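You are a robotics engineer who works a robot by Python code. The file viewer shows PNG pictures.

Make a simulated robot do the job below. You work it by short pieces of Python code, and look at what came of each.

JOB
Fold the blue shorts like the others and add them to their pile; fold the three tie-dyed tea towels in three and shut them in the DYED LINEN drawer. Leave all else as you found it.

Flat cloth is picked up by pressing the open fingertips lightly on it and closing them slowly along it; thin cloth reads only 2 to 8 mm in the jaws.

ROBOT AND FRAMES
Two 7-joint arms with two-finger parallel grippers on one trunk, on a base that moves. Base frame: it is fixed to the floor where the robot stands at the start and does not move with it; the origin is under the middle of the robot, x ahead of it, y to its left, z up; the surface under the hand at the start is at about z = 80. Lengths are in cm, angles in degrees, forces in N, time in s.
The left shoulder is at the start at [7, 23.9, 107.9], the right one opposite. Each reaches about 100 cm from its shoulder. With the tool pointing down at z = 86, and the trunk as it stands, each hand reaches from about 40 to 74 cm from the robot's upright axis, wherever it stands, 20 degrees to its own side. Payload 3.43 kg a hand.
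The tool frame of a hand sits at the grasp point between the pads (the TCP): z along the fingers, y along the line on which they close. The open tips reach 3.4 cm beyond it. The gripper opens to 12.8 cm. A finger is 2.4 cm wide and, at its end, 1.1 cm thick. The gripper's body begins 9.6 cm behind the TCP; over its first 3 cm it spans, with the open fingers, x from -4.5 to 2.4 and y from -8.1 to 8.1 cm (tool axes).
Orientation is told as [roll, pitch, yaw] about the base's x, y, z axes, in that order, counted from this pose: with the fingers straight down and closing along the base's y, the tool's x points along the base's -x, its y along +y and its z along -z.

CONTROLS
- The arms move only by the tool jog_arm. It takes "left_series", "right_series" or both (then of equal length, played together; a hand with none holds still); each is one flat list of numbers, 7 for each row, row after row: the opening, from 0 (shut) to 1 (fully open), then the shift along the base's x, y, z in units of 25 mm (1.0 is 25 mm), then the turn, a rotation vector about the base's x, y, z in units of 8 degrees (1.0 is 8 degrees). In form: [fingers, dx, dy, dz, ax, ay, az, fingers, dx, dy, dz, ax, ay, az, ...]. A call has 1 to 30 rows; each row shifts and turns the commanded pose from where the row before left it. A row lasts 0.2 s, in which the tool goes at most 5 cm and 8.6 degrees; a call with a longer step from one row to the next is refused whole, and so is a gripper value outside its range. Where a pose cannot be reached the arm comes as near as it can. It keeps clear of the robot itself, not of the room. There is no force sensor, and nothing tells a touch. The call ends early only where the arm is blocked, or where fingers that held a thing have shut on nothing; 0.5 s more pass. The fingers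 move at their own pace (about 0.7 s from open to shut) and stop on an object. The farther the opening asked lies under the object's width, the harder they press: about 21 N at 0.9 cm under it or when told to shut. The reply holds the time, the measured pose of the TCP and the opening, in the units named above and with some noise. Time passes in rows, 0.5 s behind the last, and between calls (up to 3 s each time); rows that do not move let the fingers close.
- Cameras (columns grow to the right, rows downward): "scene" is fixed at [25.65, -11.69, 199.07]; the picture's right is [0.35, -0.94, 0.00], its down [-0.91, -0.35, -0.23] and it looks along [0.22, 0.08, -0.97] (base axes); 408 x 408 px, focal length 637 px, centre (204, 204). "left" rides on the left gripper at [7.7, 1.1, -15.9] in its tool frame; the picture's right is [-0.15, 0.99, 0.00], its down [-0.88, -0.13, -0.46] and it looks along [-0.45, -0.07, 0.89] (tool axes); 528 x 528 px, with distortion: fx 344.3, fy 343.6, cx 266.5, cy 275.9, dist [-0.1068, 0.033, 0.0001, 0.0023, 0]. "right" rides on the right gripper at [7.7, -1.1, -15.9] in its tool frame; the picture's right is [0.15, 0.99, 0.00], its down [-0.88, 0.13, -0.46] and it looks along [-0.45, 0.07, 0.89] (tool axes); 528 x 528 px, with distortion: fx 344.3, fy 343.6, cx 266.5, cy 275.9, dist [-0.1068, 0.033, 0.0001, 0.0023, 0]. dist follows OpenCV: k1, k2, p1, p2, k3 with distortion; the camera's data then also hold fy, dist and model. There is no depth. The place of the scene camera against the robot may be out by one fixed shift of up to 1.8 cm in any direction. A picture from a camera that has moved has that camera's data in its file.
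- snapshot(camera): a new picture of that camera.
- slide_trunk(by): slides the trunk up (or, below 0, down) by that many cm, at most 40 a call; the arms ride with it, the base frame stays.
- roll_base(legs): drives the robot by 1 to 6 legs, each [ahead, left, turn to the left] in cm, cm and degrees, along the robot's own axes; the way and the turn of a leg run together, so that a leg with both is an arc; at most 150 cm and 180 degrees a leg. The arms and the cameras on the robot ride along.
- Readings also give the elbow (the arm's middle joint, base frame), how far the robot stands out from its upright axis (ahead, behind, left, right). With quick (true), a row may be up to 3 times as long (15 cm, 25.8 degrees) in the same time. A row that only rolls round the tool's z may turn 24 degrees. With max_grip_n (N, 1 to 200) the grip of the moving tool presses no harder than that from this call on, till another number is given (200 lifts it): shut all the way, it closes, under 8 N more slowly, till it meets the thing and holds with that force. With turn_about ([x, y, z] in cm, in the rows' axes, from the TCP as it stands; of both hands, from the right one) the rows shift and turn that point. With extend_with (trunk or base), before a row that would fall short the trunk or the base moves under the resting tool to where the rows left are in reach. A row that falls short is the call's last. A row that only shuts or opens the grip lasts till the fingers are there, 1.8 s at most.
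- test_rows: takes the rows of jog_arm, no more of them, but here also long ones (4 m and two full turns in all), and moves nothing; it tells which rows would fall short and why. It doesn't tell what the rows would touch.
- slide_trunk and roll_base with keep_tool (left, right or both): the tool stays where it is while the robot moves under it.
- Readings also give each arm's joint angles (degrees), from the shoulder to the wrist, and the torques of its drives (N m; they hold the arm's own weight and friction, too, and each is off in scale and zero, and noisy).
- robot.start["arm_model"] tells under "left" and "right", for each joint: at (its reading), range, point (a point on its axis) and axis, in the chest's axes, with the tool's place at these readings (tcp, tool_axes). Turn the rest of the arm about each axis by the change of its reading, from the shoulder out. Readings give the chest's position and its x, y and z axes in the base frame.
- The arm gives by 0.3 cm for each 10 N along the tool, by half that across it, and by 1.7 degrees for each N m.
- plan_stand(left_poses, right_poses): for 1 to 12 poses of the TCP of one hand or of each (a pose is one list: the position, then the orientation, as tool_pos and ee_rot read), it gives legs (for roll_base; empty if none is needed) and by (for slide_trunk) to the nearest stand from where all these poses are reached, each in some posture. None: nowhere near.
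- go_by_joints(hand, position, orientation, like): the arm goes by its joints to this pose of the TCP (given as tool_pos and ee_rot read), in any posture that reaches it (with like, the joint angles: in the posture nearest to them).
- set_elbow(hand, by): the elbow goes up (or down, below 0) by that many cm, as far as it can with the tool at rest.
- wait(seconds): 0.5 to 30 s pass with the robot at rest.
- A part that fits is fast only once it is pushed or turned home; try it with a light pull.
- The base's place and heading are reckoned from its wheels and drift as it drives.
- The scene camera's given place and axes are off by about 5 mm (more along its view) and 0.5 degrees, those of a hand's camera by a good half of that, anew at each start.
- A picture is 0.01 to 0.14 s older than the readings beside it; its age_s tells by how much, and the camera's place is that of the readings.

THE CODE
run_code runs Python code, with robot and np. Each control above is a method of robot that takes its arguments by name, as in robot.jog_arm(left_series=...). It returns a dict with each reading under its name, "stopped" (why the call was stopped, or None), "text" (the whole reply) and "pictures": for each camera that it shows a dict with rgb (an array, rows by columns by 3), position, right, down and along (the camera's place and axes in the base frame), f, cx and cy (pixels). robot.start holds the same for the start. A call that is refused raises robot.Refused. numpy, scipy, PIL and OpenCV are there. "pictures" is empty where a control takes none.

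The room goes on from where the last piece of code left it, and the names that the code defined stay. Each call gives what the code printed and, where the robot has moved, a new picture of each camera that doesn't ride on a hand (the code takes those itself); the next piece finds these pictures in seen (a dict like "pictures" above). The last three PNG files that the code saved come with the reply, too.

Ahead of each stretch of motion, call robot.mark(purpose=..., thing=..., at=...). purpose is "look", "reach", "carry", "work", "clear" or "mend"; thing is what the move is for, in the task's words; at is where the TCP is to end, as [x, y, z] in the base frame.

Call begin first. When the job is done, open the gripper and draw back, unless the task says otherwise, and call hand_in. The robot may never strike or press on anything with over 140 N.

Request:
begin()

```text
The code runs in /workdir/runs/start0.
clock: 0.0
left_tool_pos: [68.25, 27.28, 98.21]
left_ee_rot: [0.0, 0.0, 0.0]
left_gripper_width: 12.8
left_joint angles: [106.0, 38.3, -94.6, 81.7, -78.5, 96.8, -136.4]
left_joint torques: [22.71, -2.16, 9.61, -2.64, -0.19, 0.46, 0.08]
left_elbow: [41.3, 47.9, 117.4]
right_tool_pos: [62.81, -20.38, 94.71]
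right_ee_rot: [-0.1, 0.1, 0.0]
right_gripper_width: 12.8
right_joint angles: [99.3, 37.4, -87.4, 96.0, -81.9, 97.4, -120.7]
right_joint torques: [27.81, -3.04, 11.41, -0.17, 0.01, 0.26, 0.07]
right_elbow: [42.5, -47.4, 113.8]
trunk travel left (down, up): [-55.9, 38.1]
robot x, y, heading: [-0.09, -0.43, -0.4]
stands out: [74.0, 30.0, 56.0, 55.0]
chest position: [0.51, 0.02, 107.82]
chest axes: [[1.0, 0.0, -0.0047], [0.0, 1.0, -0.0001], [0.0047, 0.0001, 1.0]]
at 0 s; pictures: scene
```

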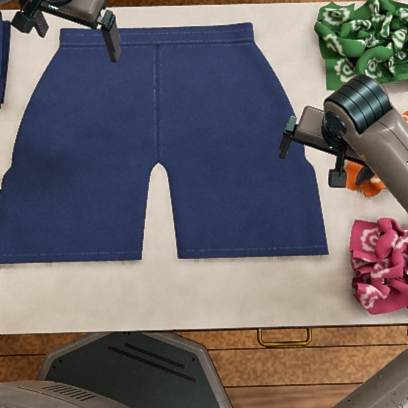

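```python
from PIL import Image
import json
print(robot.start.keys())
print(robot.start['text'])
print({k:v for k,v in robot.start['pictures']['scene'].items() if k!='rgb'})
print(robot.start['arm_model'])
def save(p,name,s=1):
    im=Image.fromarray(p['rgb'])
    if s!=1: im=im.resize((int(im.width*s),int(im.height*s)),Image.LANCZOS)
    im.save(name)
L=robot.snapshot(camera='left'); R=robot.snapshot(camera='right')
print(L['text'])
pl=L['pictures']['left']; pr=R['pictures']['right']
print({k:v for k,v in pl.items() if k!='rgb'})
save(pl,'l.png',2); save(pr,'r.png',2); save(robot.start['pictures']['scene'],'s.png',2.5)
```

```text
dict_keys(['stopped', 'text', 'clock', 'left_tool_pos', 'left_ee_rot', 'left_gripper_width', 'left_joint angles', 'left_joint torques', 'left_elbow', 'right_tool_pos', 'right_ee_rot', 'right_gripper_width', 'right_joint angles', 'right_joint torques', 'right_elbow', 'trunk travel left (down, up)', 'robot x, y, heading', 'stands out', 'chest position', 'chest axes', 'pictures', 'arm_model'])
clock: 0.0
left_tool_pos: [68.25, 27.28, 98.21]
left_ee_rot: [0.0, 0.0, 0.0]
left_gripper_width: 12.8
left_joint angles: [106.0, 38.3, -94.6, 81.7, -78.5, 96.8, -136.4]
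left_joint torques: [22.71, -2.16, 9.61, -2.64, -0.19, 0.46, 0.08]
left_elbow: [41.3, 47.9, 117.4]
right_tool_pos: [62.81, -20.38, 94.71]
right_ee_rot: [-0.1, 0.1, 0.0]
right_gripper_width: 12.8
right_joint angles: [99.3, 37.4, -87.4, 96.0, -81.9, 97.4, -120.7]
right_joint torques: [27.81, -3.04, 11.41, -0.17, 0.01, 0.26, 0.07]
right_elbow: [42.5, -47.4, 113.8]
trunk travel left (down, up): [-55.9, 38.1]
robot x, y, heading: [-0.09, -0.43, -0.4]
stands out: [74.0, 30.0, 56.0, 55.0]
chest position: [0.51, 0.02, 107.82]
chest axes: [[1.0, 0.0, -0.0047], [0.0, 1.0, -0.0001], [0.0047, 0.0001, 1.0]]
{'position': array([ 25.65, -11.69, 199.07]), 'right': array([ 0.3547, -0.935 ,  0.    ]), 'down': array([-0.9097, -0.3451, -0.2311]), 'along': array([ 0.2161,  0.082 , -0.9729]), 'f': 637.1, 'cx': 204.0, 'cy': 204.0, 'age_s': 0.051}
{'left': {'at': [105.96, 38.28, -94.65, 81.68, -78.54, 96.85, -136.41], 'range': [[-66.0, 170.0], [-23.0, 147.0], [-147.0, 147.0], [2.0, 144.0], [-164.0, 164.0], [-115.0, 115.0], [-172.0, 172.0]], 'point': [[6.49, 16.31, 0.07], [6.49, 23.93, 0.07], [16.18, 31.89, 2.89], [40.79, 47.91, 9.78], [50.67, 42.91, 11.79], [67.11, 27.24, 14.66], [67.16, 27.25, 9.16]], 'axis': [[0.0, -1.0, -0.0001], [-0.2794, -0.0001, 0.9602], [-0.7537, -0.6195, -0.2194], [0.2303, 0.0638, -0.971], [-0.7182, 0.6845, -0.1254], [0.6893, 0.7244, 0.0065], [-0.009, -0.0005, 1.0]], 'slides': [False, False, False, False, False, False, False], 'tcp': [67.32, 27.26, -8.94], 'tool_axes': [[-1.0, -0.0002, -0.009], [-0.0002, 1.0, 0.0005], [0.009, 0.0005, -1.0]]}, 'right': {'at': [99.29, 37.41, -87.36, 96.03, -81.93, 97.36, -120.66], 'range': [[-66.0, 170.0], [-23.0, 147.0], [-147.0, 147.0], [2.0, 144.0], [-164.0, 164.0], [-115.0, 115.0], [-172.0, 172.0]], 'point': [[6.49, -16.34, 0.06], [6.49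, -23.96, 0.06], [16.56, -31.77, 1.76], [41.98, -47.4, 6.19], [50.17, -39.91, 8.08], [61.73, -20.39, 11.09], [61.78, -20.39, 5.59]], 'axis': [[0.0, -1.0, -0.0001], [0.166, 0.0001, -0.9861], [0.7833, -0.6075, 0.1318], [-0.1934, -0.0367, 0.9804], [0.5053, 0.8529, 0.1316], [-0.8598, 0.5105, -0.0073], [0.0081, -0.0008, -1.0]], 'slides': [False, False, False, False, False, False, False], 'tcp': [61.92, -20.41, -12.51], 'tool_axes': [[-1.0, 0.0007, -0.0081], [0.0007, 1.0, -0.0007], [0.0081, -0.0008, -1.0]]}}
taken
{'position': array([ 60.48,  28.42, 114.07]), 'right': array([1.468e-01, 9.891e-01, 7.000e-04]), 'down': array([ 0.8807, -0.131 ,  0.4551]), 'along': array([ 0.4503, -0.0662, -0.8904]), 'f': 344.3, 'cx': 266.5, 'cy': 275.9, 'fy': 343.6, 'dist': array([-1.068e-01,  3.300e-02,  1.000e-04,  2.300e-03,  0.000e+00]), 'model': 'radial', 'age_s': 0.045}
at 0 s; pictures: l.png, r.png, s.png
```

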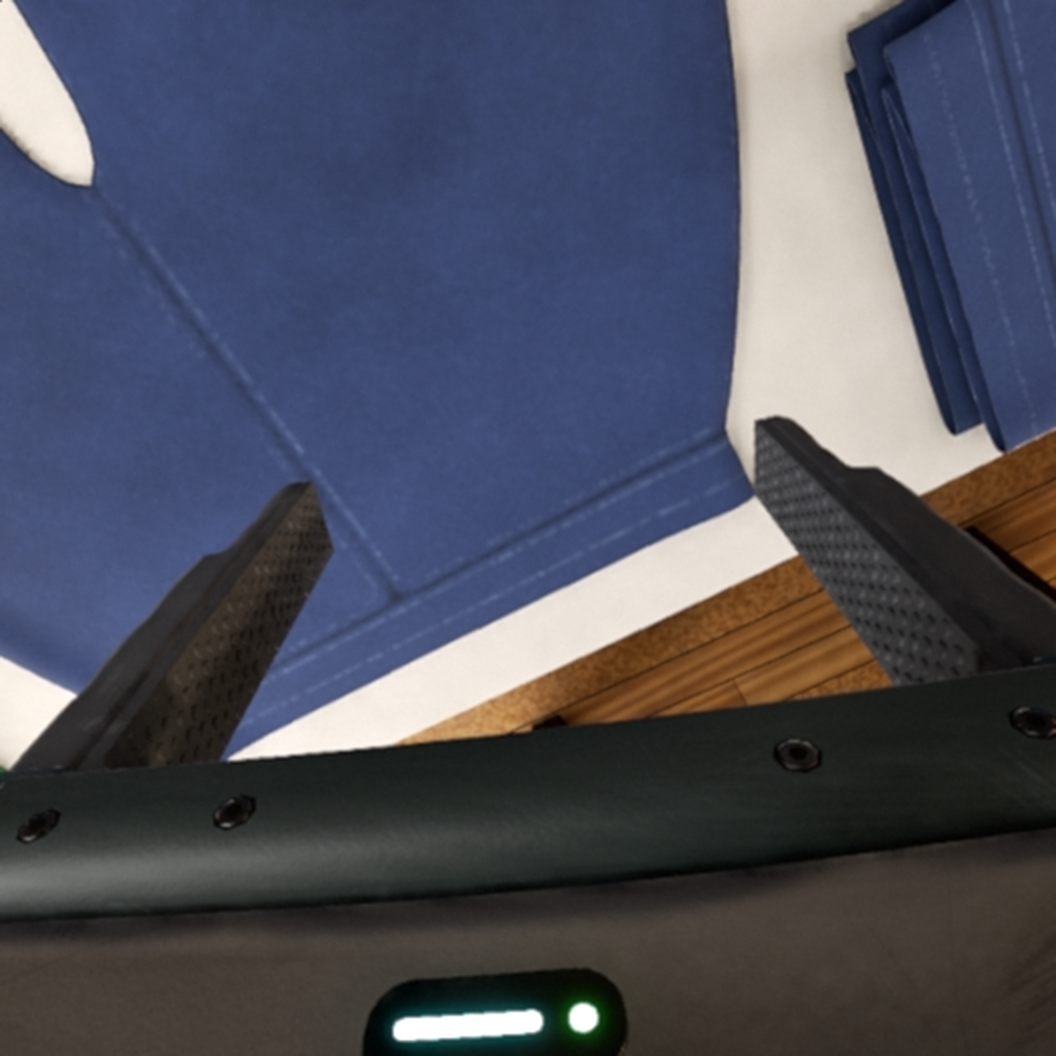

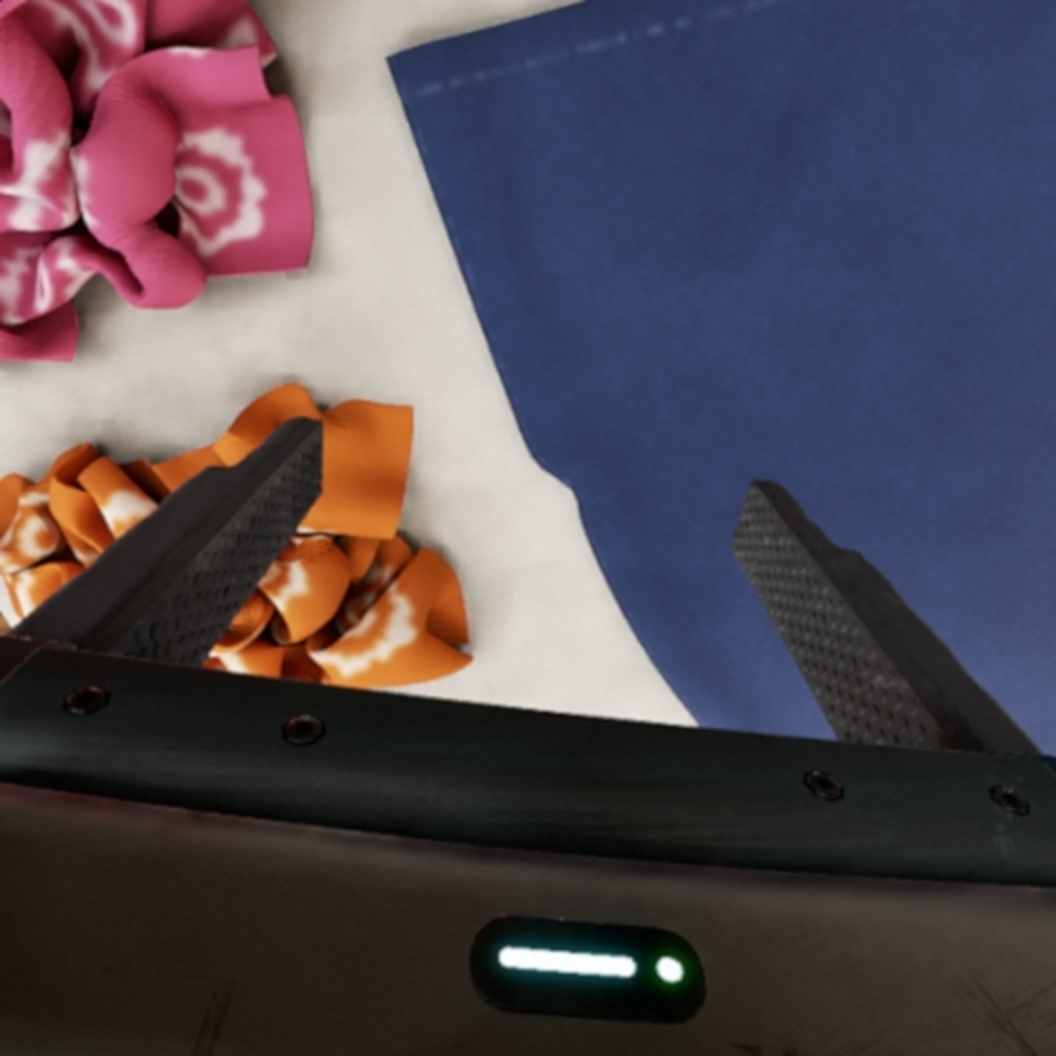

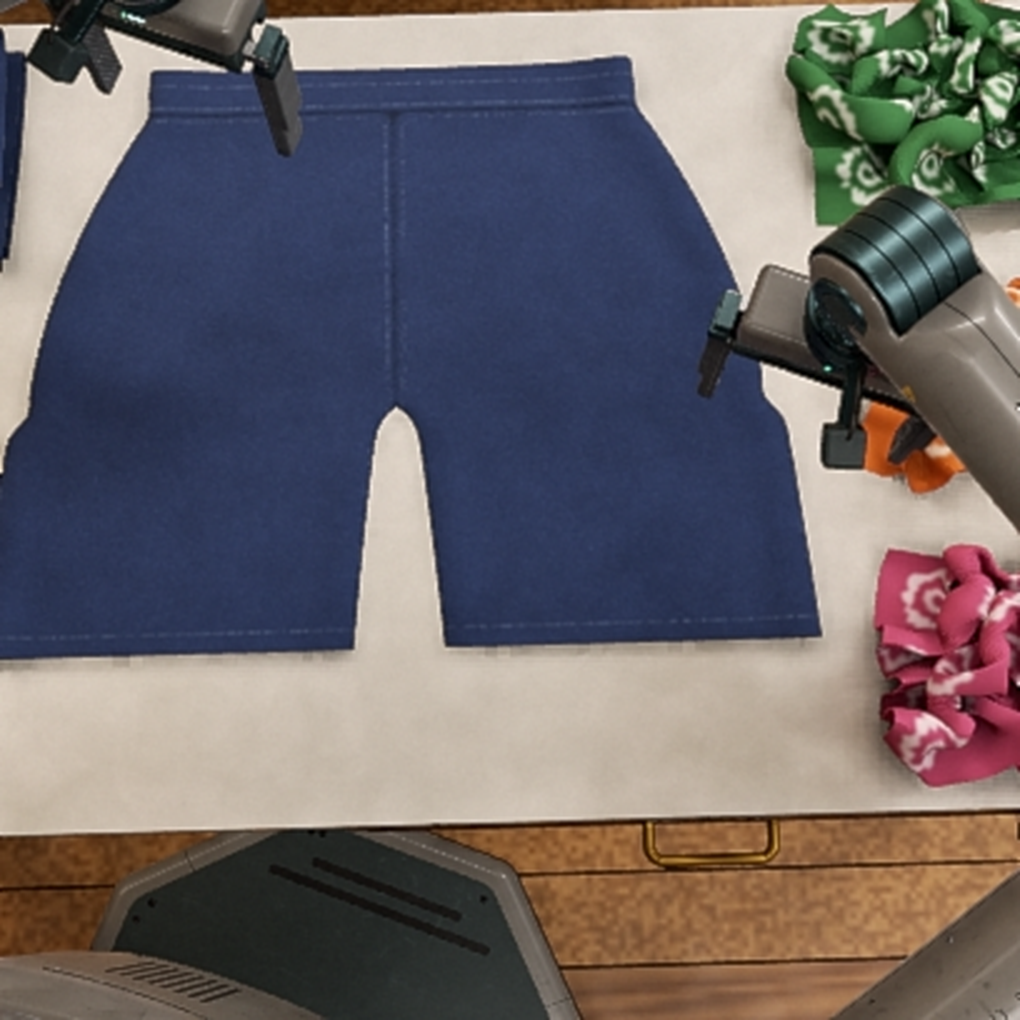

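```python
import cv2
from scipy.spatial.transform import Rotation as Rot
def proj(p,P):
    P=np.asarray(P,float); d=P-p['position']
    x=d@p['right']; y=d@p['down']; z=d@p['along']
    xn=x/z; yn=y/z
    if 'dist' in p:
        k1,k2,p1,p2,k3=p['dist']; r2=xn*xn+yn*yn
        f=1+k1*r2+k2*r2*r2+k3*r2**3
        xn,yn=xn*f+2*p1*xn*yn+p2*(r2+2*xn*xn), yn*f+p1*(r2+2*yn*yn)+2*p2*xn*yn
    return np.stack([p['f']*xn+p['cx'],p.get('fy',p['f'])*yn+p['cy']],-1),z
def ray(p,px):
    K=np.array([[p['f'],0,p['cx']],[0,p.get('fy',p['f']),p['cy']],[0,0,1]])
    q=cv2.undistortPointsIter(np.array([[px]],float),K,np.array(p.get('dist',np.zeros(5)),float),None,None,(3,50,1e-9))[0,0]
    d=q[0]*p['right']+q[1]*p['down']+p['along']
    return d/np.linalg.norm(d)
def hit(p,px,z):
    d=ray(p,px); return p['position']+d*(z-p['position'][2])/d[2]
def tri(obs):
    A=np.zeros((3,3));b=np.zeros(3)
    for p,px in obs:
        d=ray(p,px);M=np.eye(3)-np.outer(d,d);A+=M;b+=M@p['position']
    X=np.linalg.solve(A,b)
    return X,[float(np.linalg.norm(np.cross(X-p['position'],ray(p,px)))) for p,px in obs]
ps=robot.start['pictures']['scene']
def q(px,s): return ((px[0]+.5)/s-.5,(px[1]+.5)/s-.5)
print('crotch',tri([(ps,q((397,405),2.5)),(pl,q((91,186),2))]))
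print('waist L',tri([(ps,q((151,72),2.5)),(pl,q((755,497),2))]))
print('waist seam',tri([(ps,q((397,111),2.5)),(pl,q((397,598),2))]))
print('hem R',tri([(ps,q((822,636),2.5)),(pr,q((388,58),2))]))
print('pink',tri([(ps,q((888,549),2.5)),(pr,q((308,267),2))]))
for px in [(0,834),(1019,807),(0,27),(1019,2),(647,822),(780,820)]:
    print(px,hit(ps,q(px,2.5),80))
```

```text
crotch (array([56.26977467,  9.40457098, 81.79075188]), [0.15553751109851777, 0.15553751109852357])
waist L (array([73.52160697, 36.49244946, 86.07994103]), [0.158683476728104, 0.15868347672810218])
waist seam (array([78.79423616, 18.30006442, 82.0785976 ]), [0.41043716952096543, 0.4104371695209417])
hem R (array([ 50.79883711, -26.94046327,  82.82028283]), [0.2573144382379643, 0.25731443823795663])
pink (array([ 57.82077054, -28.78339638,  86.02604947]), [0.030749822073475278, 0.030749822073459287])
(0, 834) [16.04470835 24.71394045 80.        ]
(1019, 807) [ 44.41294976 -44.57262717  80.        ]
(0, 27) [75.59522274 52.49941869 80.        ]
(1019, 2) [107.74091001 -25.74532639  80.        ]
(647, 822) [ 33.68169352 -19.34158391  80.        ]
(780, 820) [ 37.28273755 -28.42721766  80.        ]
at 0 s; pictures: none, as the robot has not moved
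```

```python
TH=np.radians(22.2)
U=np.array([np.cos(TH),np.sin(TH),0]); V=np.array([-np.sin(TH),np.cos(TH),0]); Z=np.array([0,0,1.])
RT=np.stack([U,V,Z],1)  # table->base
def T2B(p): return RT@np.asarray(p,float)
def B2T(p): return RT.T@np.asarray(p,float)
def ortho(p,z,ur=(15,100),vr=(-70,70),s=8,grid=10):
    us=np.arange(ur[1],ur[0],-1/s); vs=np.arange(vr[1],vr[0],-1/s)
    uu,vv=np.meshgrid(us,vs,indexing='ij')
    P=uu[...,None]*U+vv[...,None]*V+z*Z
    px,d=proj(p,P)
    dd=P-p['position']; r=np.hypot(dd@p['right'],dd@p['down'])/np.maximum(d,1e-6)
    px[(d<=0)|(r>1.35)]=-10
    im=cv2.remap(np.ascontiguousarray(p['rgb']),px[...,0].astype(np.float32),px[...,1].astype(np.float32),cv2.INTER_CUBIC)
    if grid:
        ov=im.copy()
        for u in range(int(np.ceil(ur[0]/grid))*grid,int(ur[1])+1,grid):
            y=int(round((ur[1]-u)*s)); cv2.line(ov,(0,y),(im.shape[1],y),(255,255,0),1); cv2.putText(im,str(u),(2,y-2),0,.45,(255,0,0),1); cv2.putText(ov,str(u),(2,y-2),0,.45,(255,0,0),1)
        for v in range(int(np.ceil(vr[0]/grid))*grid,int(vr[1])+1,grid):
            x=int(round((vr[1]-v)*s)); cv2.line(ov,(x,0),(x,im.shape[0]),(255,255,0),1); cv2.putText(im,str(v),(x+2,12),0,.45,(255,0,0),1); cv2.putText(ov,str(v),(x+2,12),0,.45,(255,0,0),1)
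        im=cv2.addWeighted(im,.7,ov,.3,0)
    return im
def sv(im,n): Image.fromarray(im).save(n)
kw=dict(ur=(15,100),vr=(-75,55),s=9)
sv(ortho(ps,80,**kw),'a.png')
a=ortho(pl,80,**kw); b=ortho(pr,80,**kw)
c=np.concatenate([a[:,:a.shape[1]//2],b[:,a.shape[1]//2:]],1)
sv(c,'b.png')
```

```text
at 0 s; pictures: a.png, b.png
```

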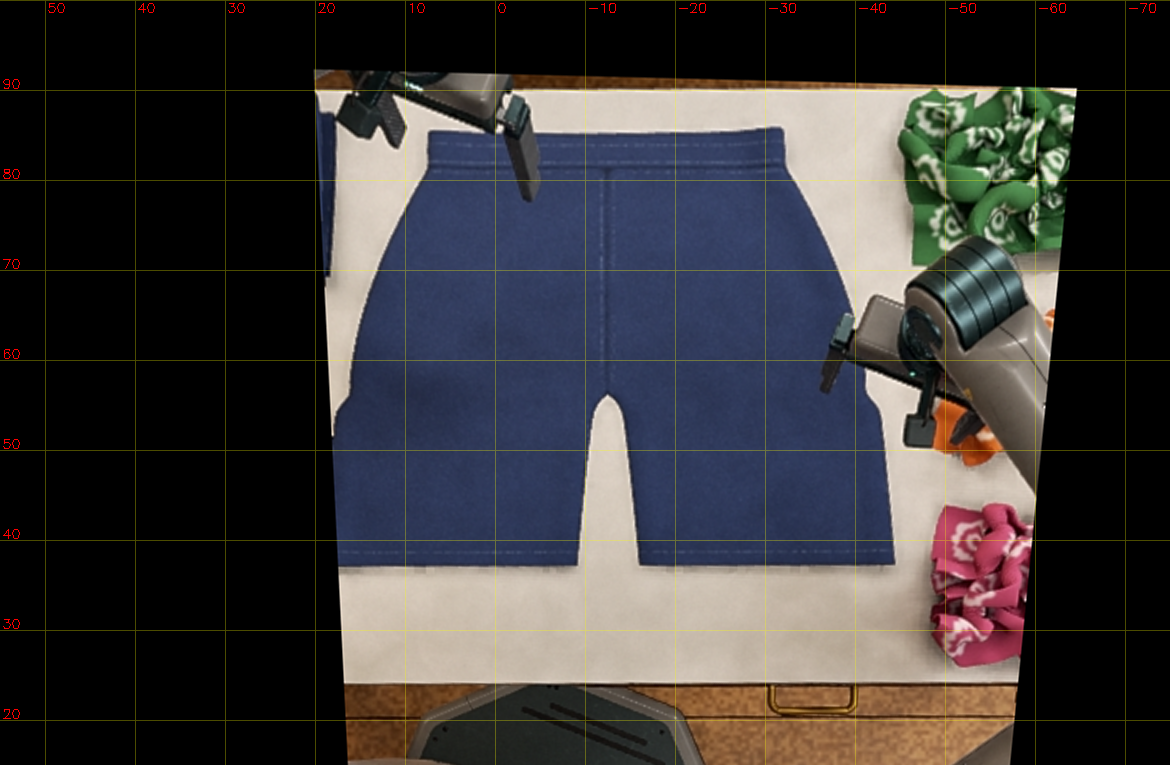

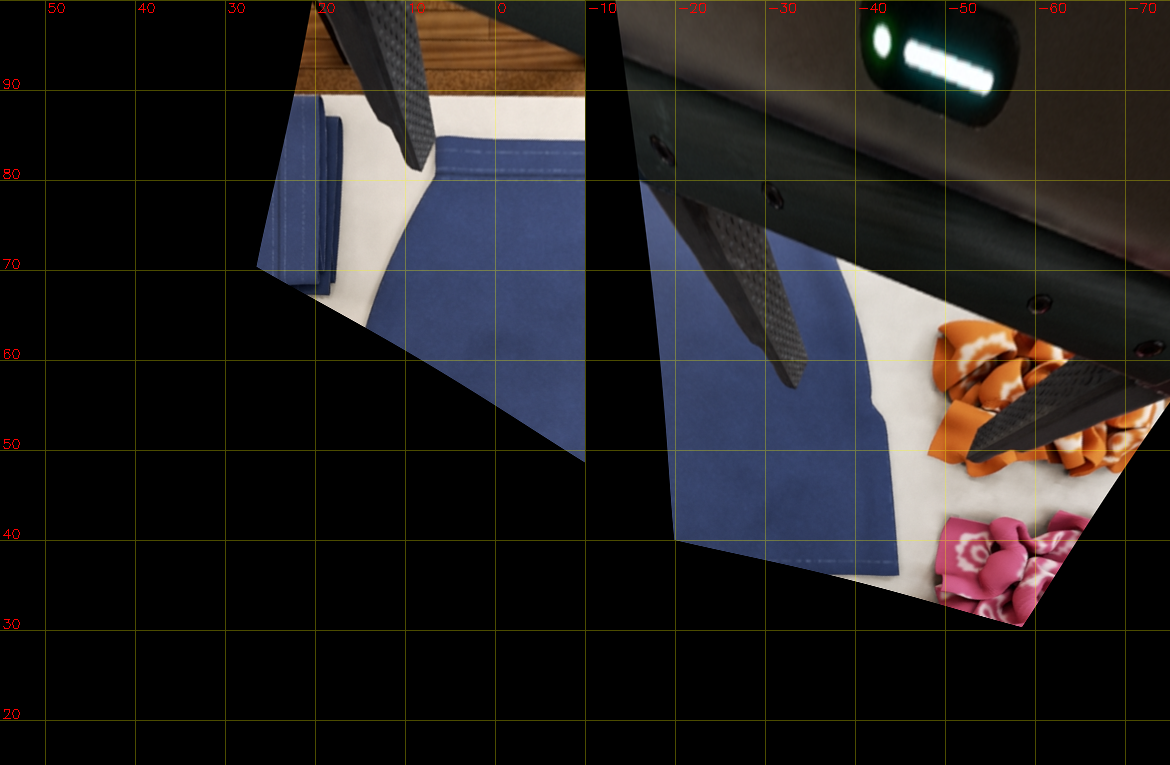

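```python
robot.mark(purpose='look',thing='pile of folded shorts',at=list(T2B([68.3,27.3,98.2])))
r=robot.roll_base(legs=[[0,0,22.6]])
print(r['text'])
pl2=robot.snapshot(camera='left')['pictures']['left']; pr2=robot.snapshot(camera='right')['pictures']['right']
save(pl2,'l.png',2)
sv(ortho(pl2,82,ur=(50,100),vr=(0,60),s=16,grid=5),'a.png')
sv(ortho(pr2,80,ur=(40,100),vr=(-55,10),s=12,grid=5),'b.png')
```

```text
clock: 1.7
left_tool_pos: [52.61, 51.3, 98.21]
left_ee_rot: [0.0, 0.1, 22.5]
left_gripper_width: 12.8
left_joint angles: [105.9, 38.3, -94.6, 81.6, -78.5, 96.9, -136.5]
left_joint torques: [22.63, -2.04, 9.75, -2.97, -0.28, 0.53, -0.02]
left_elbow: [19.8, 60.1, 117.4]
right_tool_pos: [65.9, 5.19, 94.7]
right_ee_rot: [-0.1, 0.1, 22.5]
right_gripper_width: 12.8
right_joint angles: [99.3, 37.4, -87.4, 95.9, -81.9, 97.4, -120.7]
right_joint torques: [28.24, -2.32, 10.98, 0.05, 0.06, 0.11, 0.13]
right_elbow: [57.4, -27.4, 113.8]
trunk travel left (down, up): [-55.9, 38.1]
robot x, y, heading: [-0.39, 0.04, 22.8]
stands out: [74.0, 30.0, 56.0, 55.0]
chest position: [0.5, 0.15, 107.82]
chest axes: [[0.9235, 0.3835, -0.0047], [-0.3835, 0.9235, 0.0004], [0.0045, 0.0014, 1.0]]
at 2 s; pictures: scene, l.png, a.png, b.png
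```

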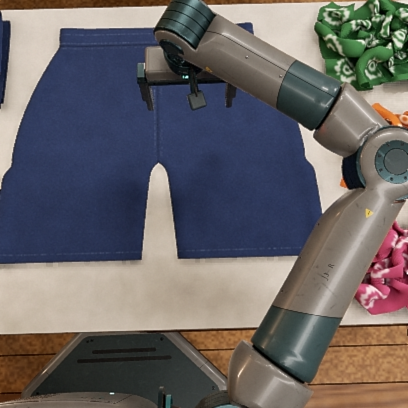

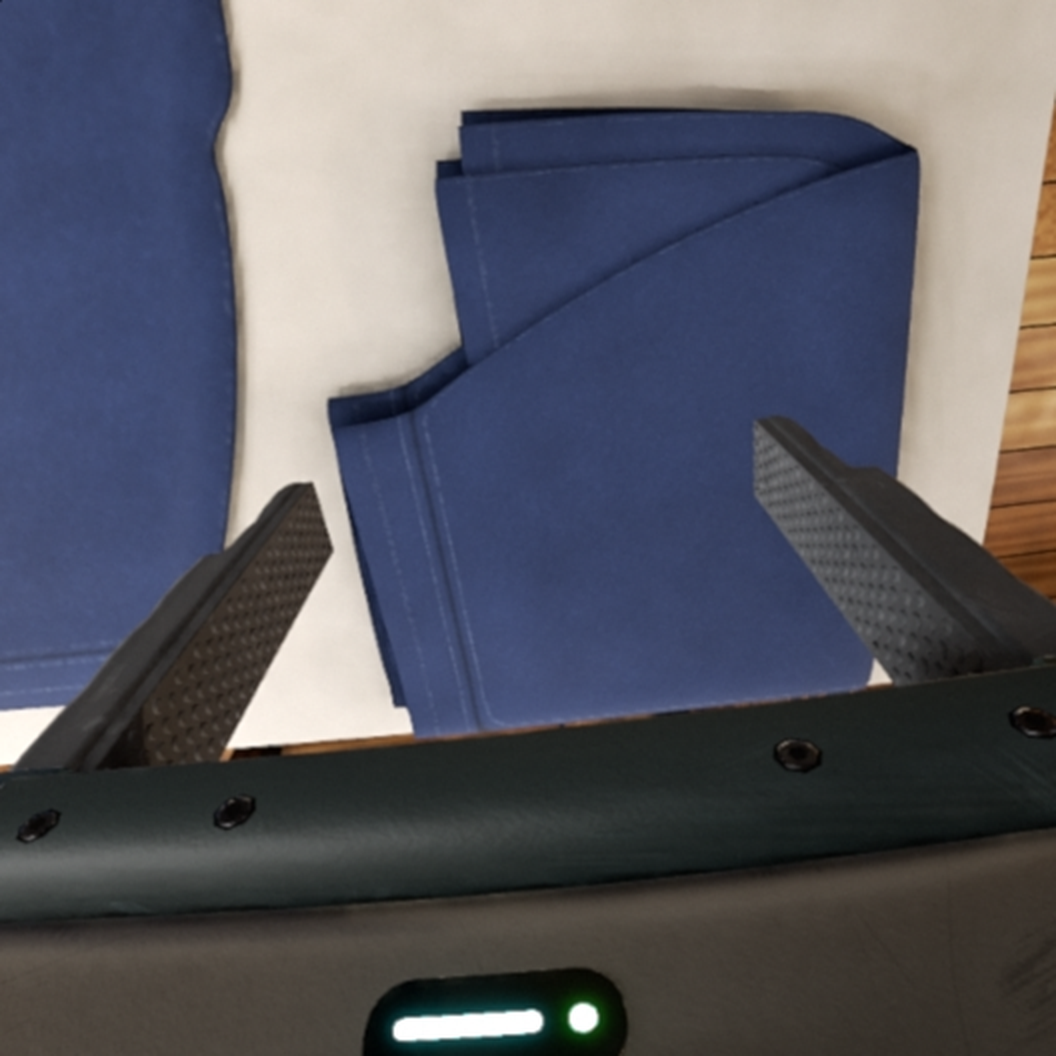

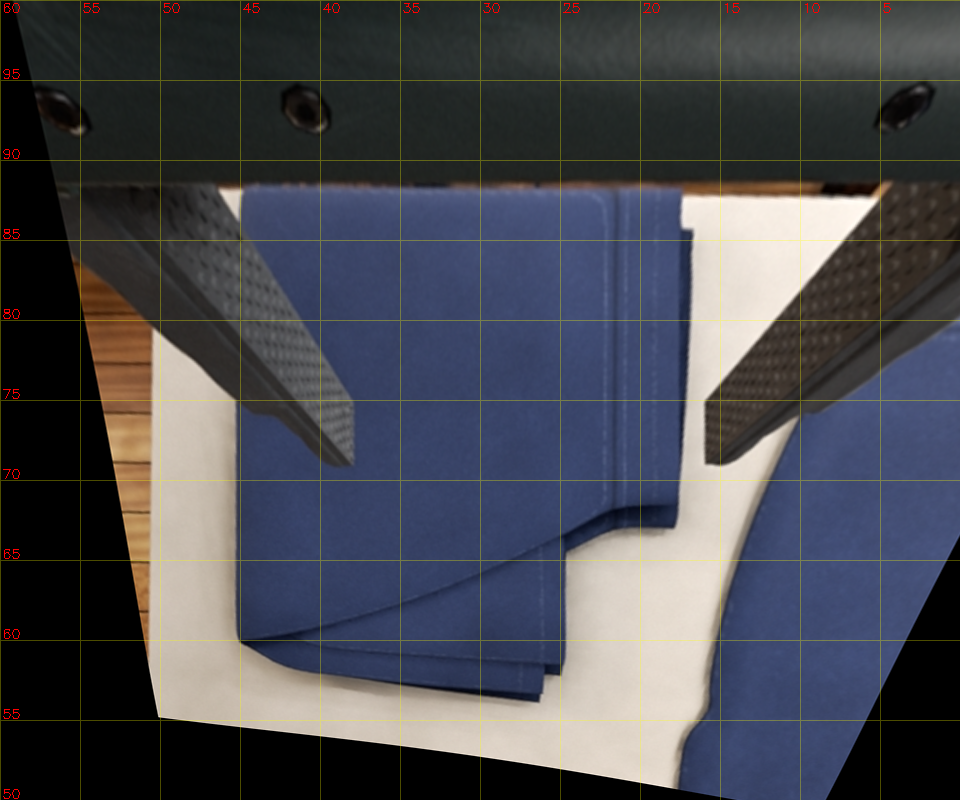

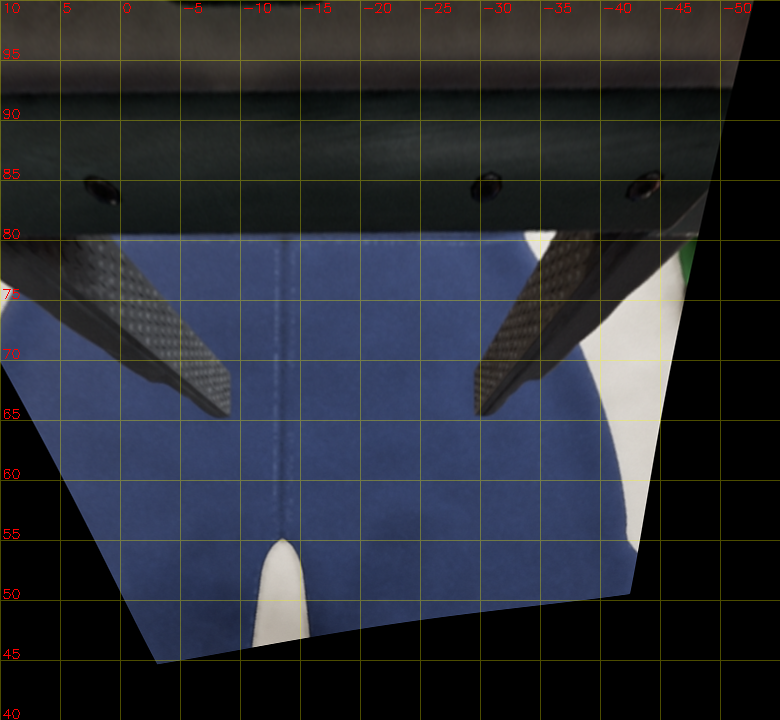

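```python
def crop(p,x0,y0,x1,y1,s):
    im=cv2.resize(np.ascontiguousarray(p['rgb'][y0:y1,x0:x1]),None,fx=s,fy=s,interpolation=cv2.INTER_CUBIC)
    return im
def gam(im,g=0.6): return (255*(im/255.)**g).astype(np.uint8)
sv(gam(crop(pl,400,0,528,240,5)),'a.png')
sv(gam(crop(pl2,150,40,480,380,3.5)),'b.png')
def TT(obs):
    X,e=tri(obs); return np.round(B2T(X),2),np.round(e,2)
print('top waist corner',TT([(pl,q((884,48),2)),(pl2,q((334,427),2))]))
print('low waist corner',TT([(pl,q((848,34),2)),(pl2,q((329,399),2))]))
print('low far corner',TT([(pl,q((952,435),2)),(pl2,q((395,706),2))]))
print('crotch',TT([(pl,q((91,186),2)),(pr2,proj(pr2,T2B([55.1,-13.5,80]))[0])]))
```

```text
top waist corner (array([68.27, 18.19, 83.03]), array([0.11, 0.11]))
low waist corner (array([67.21, 17.8 , 81.52]), array([0.07, 0.07]))
low far corner (array([86.09, 16.58, 81.46]), array([0.04, 0.04]))
crotch (array([ 55.  , -13.41,  79.86]), array([0.11, 0.11]))
at 2 s; pictures: a.png, b.png
```

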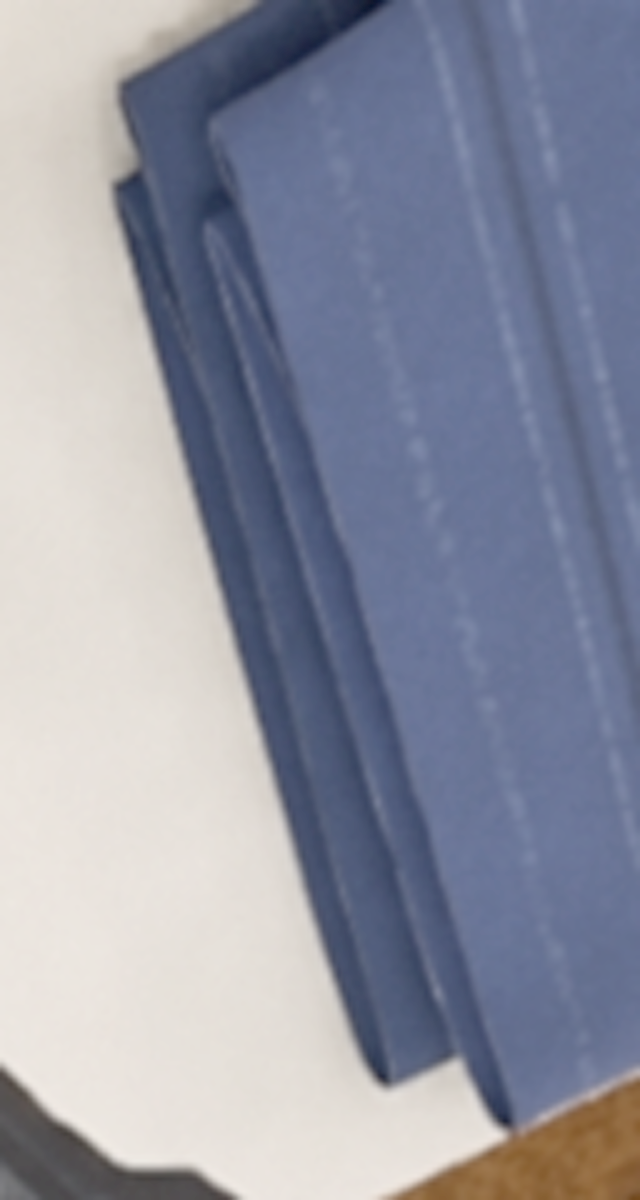

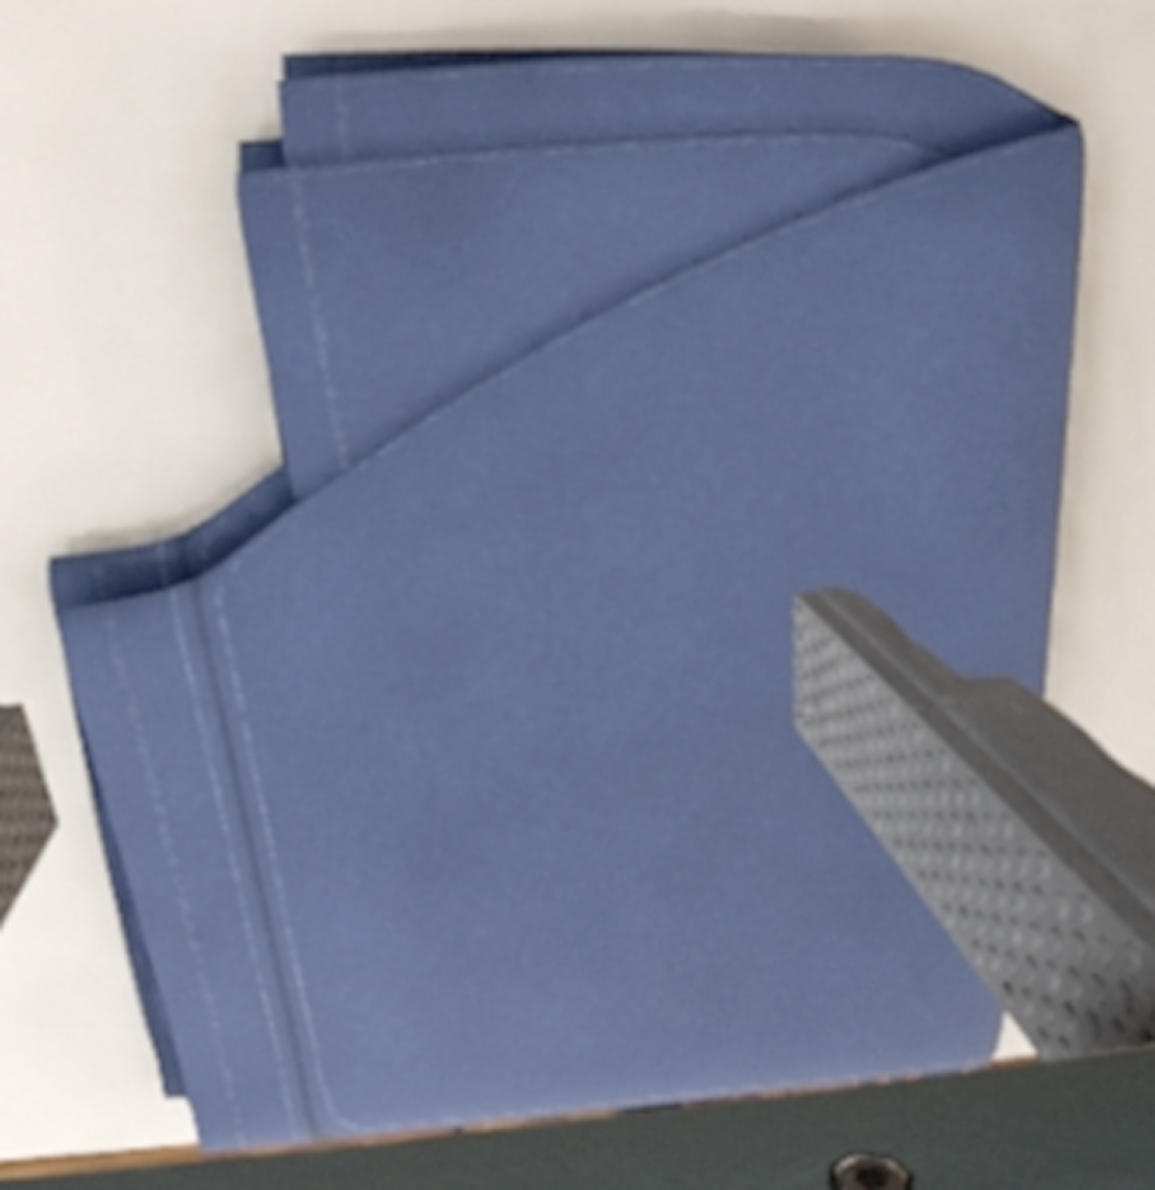

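```python
R0=np.diag([-1.,1,-1])
def eul2R(e): return Rot.from_euler('xyz',e,degrees=True).as_matrix()@R0
def R2eul(R): return Rot.from_matrix(R@R0.T).as_euler('xyz',degrees=True)
st=r
# fingertip geometry from the left camera
Rl=eul2R(st['left_ee_rot']); tl=np.array(st['left_tool_pos'])
for px,y in [((313,483),-6.4),((333,548),-6.4),((218,760),-6.4),((756,422),6.4),((754,495),6.4),((893,685),6.4),((975,670),6.4)]:
    d=Rl.T@ray(pl2,q(px,2)); o=Rl.T@(pl2['position']-tl); print(px,np.round(o+d*(y-o[1])/d[1],2))
AM=robot.start['arm_model']
def fk(h,qd,full=False):
    m=AM[h]; R=np.eye(3); t=np.zeros(3); pts=[];axs=[]
    for i in range(7):
        a=np.array(m['axis'][i]);a=a/np.linalg.norm(a);p=np.array(m['point'][i])
        pts.append(R@p+t);axs.append(R@a)
        Ri=Rot.from_rotvec(a*np.radians(qd[i]-m['at'][i])).as_matrix()
        t=R@(p-Ri@p)+t; R=R@Ri
    P=R@np.array(m['tcp'])+t; Rt=R@np.array(m['tool_axes']).T
    return (P,Rt,np.array(pts),np.array(axs)) if full else (P,Rt)
def ik(h,P,Rt,q0,it=80,elb=None):
    rg=np.array(AM[h]['range']); qd=np.array(q0,float)
    for k in range(it):
        p,R,pts,axs=fk(h,qd,True)
        e=np.r_[P-p,20*Rot.from_matrix(Rt@R.T).as_rotvec()]
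        if np.linalg.norm(e)<.02: break
        J=np.r_[np.cross(axs,p-pts).T,20*axs.T]
        w=np.ones(7)
        for _ in range(3):
            Jw=J*w; dq=w*(Jw.T@np.linalg.solve(Jw@Jw.T+4*np.eye(6),e))
            dq=np.degrees(dq); dq*=min(1,15/np.abs(dq).max())
            bad=((qd+dq)<rg[:,0]+2)|((qd+dq)>rg[:,1]-2)
            if not (bad&(w>0)).any(): break
            w[bad]=0
        qd=np.clip(qd+dq,rg[:,0]+2,rg[:,1]-2)
    return qd,np.linalg.norm(e)
for h in('left','right'):
    P,Rt,pts,_=fk(h,st[h+'_joint angles'],True); C=np.array(st['chest axes']).T
    print(np.round(C@P+st['chest position'],2),st[h+'_tool_pos'],np.round(R2eul(C@Rt),1))
help(robot.test_rows)
print(robot.test_rows(left_series=[1,0,0,-2,0,0,0])) 
print(robot.plan_stand(left_poses=[list(T2B([83,-31,83.4]))+[0,0,22],list(T2B([83,5,83.4]))+[0,0,22]],right_poses=[list(T2B([38.5,-43,83.4]))+[0,0,22],list(T2B([38.5,17,83.4]))+[0,0,22]]))
```

```text
(313, 483) [ 1.43 -6.4   3.07]
(333, 548) [-0.77 -6.4   3.08]
(218, 760) [-0.85 -6.4  -6.04]
(756, 422) [1.64 6.4  2.3 ]
(754, 495) [-0.65  6.4   2.55]
(893, 685) [-0.65  6.4  -6.3 ]
(975, 670) [ 1.28  6.4  -8.42]
[52.16 51.16 98.55] [52.61, 51.3, 98.21] [-0.  -0.2 22.6]
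[65.51  5.   95.  ] [65.9, 5.19, 94.7] [-0.  -0.1 22.4]
Help on function call in module __main__:

call(**given)

{'stopped': None, 'text': 'every row is in reach', 'every row is in reach': '', 'pictures': {}}
{'stopped': None, 'text': 'legs: None\nby: None', 'legs': None, 'by': None, 'pictures': {}}
at 2 s; pictures: scene
```

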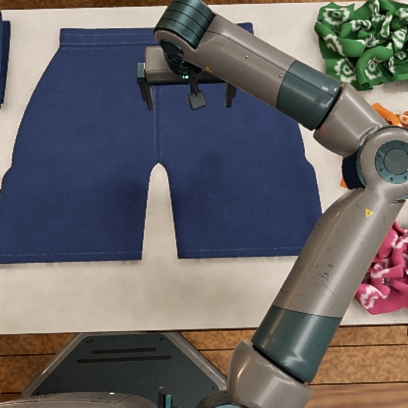

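```python
ps2=seen['scene']
sv(np.concatenate([gam(crop(ps,0,310,204,408,6),.7),gam(crop(ps,204,310,408,408,6),.7)],0),'a.png')
sv(gam(crop(ps2,0,310,260,408,5),.7),'b.png')
for px in [(80,334),(175,333),(22,392),(226,391)]:
    print(px,[np.round(B2T(hit(ps2,px,z)),1) for z in (20,30)])
```

```text
(80, 334) [array([25.9, 13.5, 20. ]), array([25.5, 11.6, 30. ])]
(175, 333) [array([ 25.5, -12.7,  20. ]), array([ 25.2, -13.1,  30. ])]
(22, 392) [array([10.9, 28.8, 20. ]), array([11.4, 26.1, 30. ])]
(226, 391) [array([  9.8, -26.2,  20. ]), array([ 10.4, -25.9,  30. ])]
at 2 s; pictures: a.png, b.png
```

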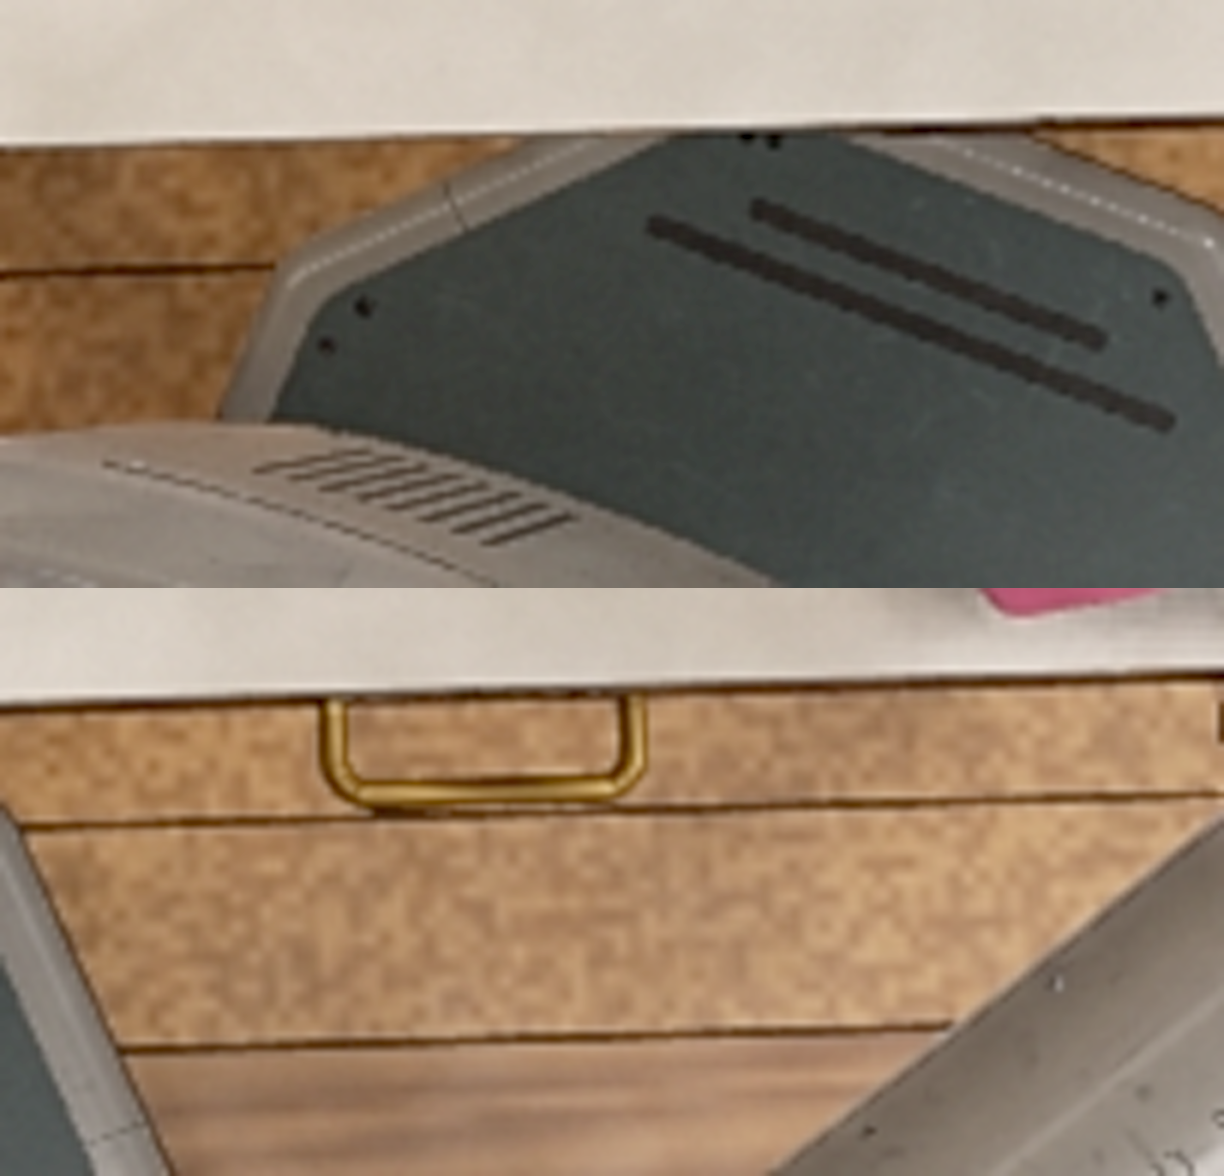

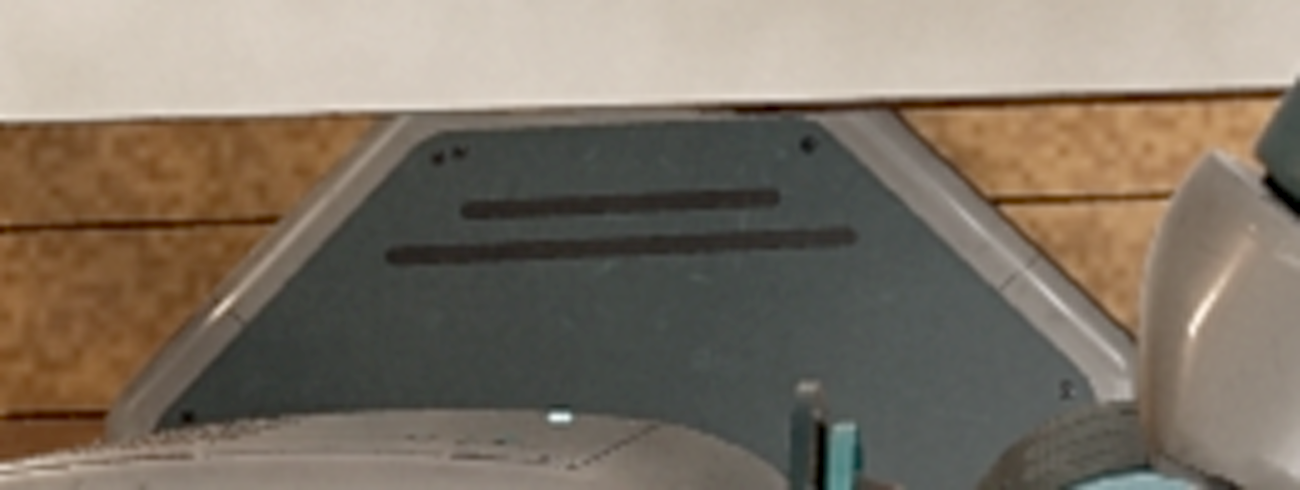

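```python
from scipy.spatial.transform import Slerp
from scipy.interpolate import CubicSpline, PchipInterpolator
ST=r
def RZ(a): return Rot.from_euler('z',a,degrees=True).as_matrix()
def RV(v): return Rot.from_rotvec(np.radians(np.asarray(v,float))).as_matrix()
def ori(yaw=0,fwd=0,left=0):
    # table frame; fwd: fingers point toward +u, left: fingers point toward +v
    return RV([left,-fwd,0])@RZ(yaw)@R0
def cur(h,st=None):
    st=st or ST
    return B2T(st[h+'_tool_pos']),RT.T@eul2R(st[h+'_ee_rot'])
def tip(h,st=None):
    p,R=cur(h,st); return p+3.4*R[:,2]
GR={'left':12.8,'right':12.8}
def W(t,R,g): return (np.asarray(t,float),R,g)   # tip position, orientation, opening cm
def dense(h,wps,ns,start=None,ease=True):
    s=start or (tip(h),cur(h)[1],GR[h])
    ks=np.r_[0,np.cumsum(ns)].astype(float); al=[s]+list(wps)
    P=np.array([w[0] for w in al]); G=np.array([w[2] for w in al],float)
    k=np.arange(0,ks[-1]+1)
    if len(al)>2: Pk=PchipInterpolator(ks,P)(k)
    else: Pk=np.stack([np.interp(k,ks,P[:,i]) for i in range(3)],1)
    Rk=Slerp(ks,Rot.from_matrix([w[1] for w in al]))(k).as_matrix()
    Gk=np.interp(k,ks,G)
    return [(Pk[i],Rk[i],Gk[i]) for i in range(len(k))]
def rows(d):
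    out=[]
    for a,b in zip(d[:-1],d[1:]):
        dp=T2B((b[0]-3.4*b[1][:,2])-(a[0]-3.4*a[1][:,2]))/2.5
        dr=T2B(np.degrees(Rot.from_matrix(b[1]@a[1].T).as_rotvec()))/8
        out.append([float(np.clip(b[2]/12.8,0,1)),*dp,*dr])
    return np.array(out)
def show(st=None):
    st=st or ST
    for h in('left','right'):
        p,R=cur(h,st); print(h,'tip',np.round(tip(h,st),2),'dir',np.round(R[:,2],2),'close',np.round(R[:,1],2),'w',st[h+'_gripper_width'],'q',st[h+'_joint angles'],'tq',st[h+'_joint torques'][:4],'elb',np.round(B2T(st[h+'_elbow'])))
    b=st['robot x, y, heading']; print('base',np.round(B2T([b[0],b[1],0])[:2],2),round(b[2]-22.2,2),'chest z',st['chest position'][2],'t',st['clock'],'stopped',st['stopped'])
def go(L=None,Rr=None,ns=None,test=False,starts=(None,None),**kw):
    global ST
    a={};ds={}
    for h,w,s in(('left',L,starts[0]),('right',Rr,starts[1])):
        if w is not None:
            ds[h]=dense(h,w,ns,s); a[h+'_series']=rows(ds[h])
    for k,v in a.items():
        mp=np.linalg.norm(v[:,1:4],axis=1).max()*2.5; mr=np.linalg.norm(v[:,4:],axis=1).max()*8
        if test or mp>5 or mr>8.6: print(k,len(v),'max step',round(mp,2),round(mr,2))
    n=len(next(iter(a.values())))
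    if test:
        m=int(np.ceil(n/30))
        if m>1:
            a={h+'_series':rows(d[::m]+([d[-1]] if (len(d)-1)%m else [])) for h,d in ds.items()}
        print(robot.test_rows(**{k:[float(x) for x in v.ravel()] for k,v in a.items()})['text']); return
    for i in range(0,n,30):
        ST=robot.jog_arm(**{k:[float(x) for x in v[i:i+30].ravel()] for k,v in a.items()},**kw)
        if ST['stopped']: print('STOPPED',ST['text']); break
    for h in ds: GR[h]=ds[h][-1][2]
    show()
def mark(p,thing,t): robot.mark(purpose=p,thing=thing,at=[float(x) for x in T2B(np.asarray(t,float)+[0,0,3.4])])
def snap(c): return robot.snapshot(camera=c)['pictures'][c]
show()
go([W([82.5,3,85],ori(0,25),5)],[W([38.5,15,85],ori(0,0),5)],[12],test=True)
go([W([82.5,3,85],ori(0,25),5),W([82.5,3,80.5],ori(0,25),5),W([82.5,1,89],ori(0,28,10),0)],[W([38.5,15,85],ori(0,0),5),W([38.5,15,80.5],ori(0,0),5),W([38.5,1,101],ori(0,0,20),0)],[12,3,10],test=True)
# release poses, as seen from a stand 27 cm further right
go([W([82.5,-1,89],ori(0,30,15),0),W([82.5,-2,81.5],ori(0,35,30),0)],[W([38.5,0,101],ori(0,0,20),0),W([38.5,-14,81.5],ori(0,0,55),0)],[12,10],test=True)
```

```text
left tip [68.09 27.62 94.81] dir [-0. -0. -1.] close [-0.01  1.   -0.  ] w 12.8 q [105.9, 38.3, -94.6, 81.6, -78.5, 96.9, -136.5] tq [22.63, -2.04, 9.75, -2.97] elb [ 41.  48. 117.]
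right tip [ 62.97 -20.1   91.3 ] dir [-0. -0. -1.] close [-0.01  1.   -0.  ] w 12.8 q [99.3, 37.4, -87.4, 95.9, -81.9, 97.4, -120.7] tq [28.24, -2.32, 10.98, 0.05] elb [ 43. -47. 114.]
base [-0.35  0.18] 0.6 chest z 107.82 t 1.7 stopped None
left_series 12 max step 2.48 2.09
right_series 12 max step 3.6 0.03
every row is in reach
left_series 25 max step 4.11 2.09
right_series 25 max step 6.24 2.0
every row is in reach
left_series 22 max step 4.06 2.8
right_series 22 max step 4.9 3.5
every row is in reach
at 2 s; pictures: scene
```

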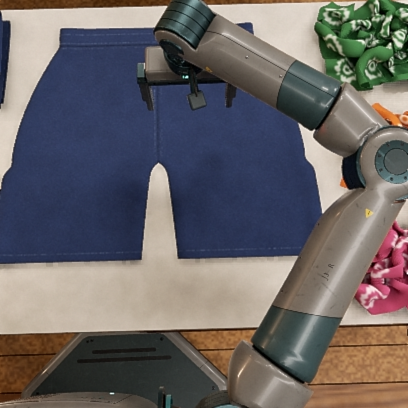

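```python
mark('reach','blue shorts',[82.5,3,85])
go([W([82.5,3,85],ori(0,25),5)],[W([38.5,15,85],ori(0,0),5)],[13])
pl3=snap('left');pr3=snap('right')
save(pl3,'l.png',2);save(pr3,'r.png',2)
sv(np.concatenate([ortho(pl3,80,ur=(65,95),vr=(-15,20),s=16,grid=5),ortho(pr3,80,ur=(22,52),vr=(-5,30),s=16,grid=5)],1),'a.png')
```

```text
left tip [82.42  2.99 85.05] dir [ 0.42 -0.   -0.91] close [-0.  1. -0.] w 5.02 q [96.0, 11.1, -97.9, 68.7, -103.8, 72.5, -119.0] tq [27.22, 0.93, 9.56, -2.26] elb [ 49.  29. 112.]
right tip [38.51 15.07 85.18] dir [ 0.  0. -1.] close [0. 1. 0.] w 5.02 q [97.3, -4.7, -89.2, 110.0, -83.4, 87.8, -65.1] tq [25.73, 0.28, 11.48, -0.03] elb [ 49. -17. 113.]
base [-0.35  0.18] 0.5 chest z 107.85 t 5.6 stopped None
at 6 s; pictures: scene, l.png, r.png, a.png
```

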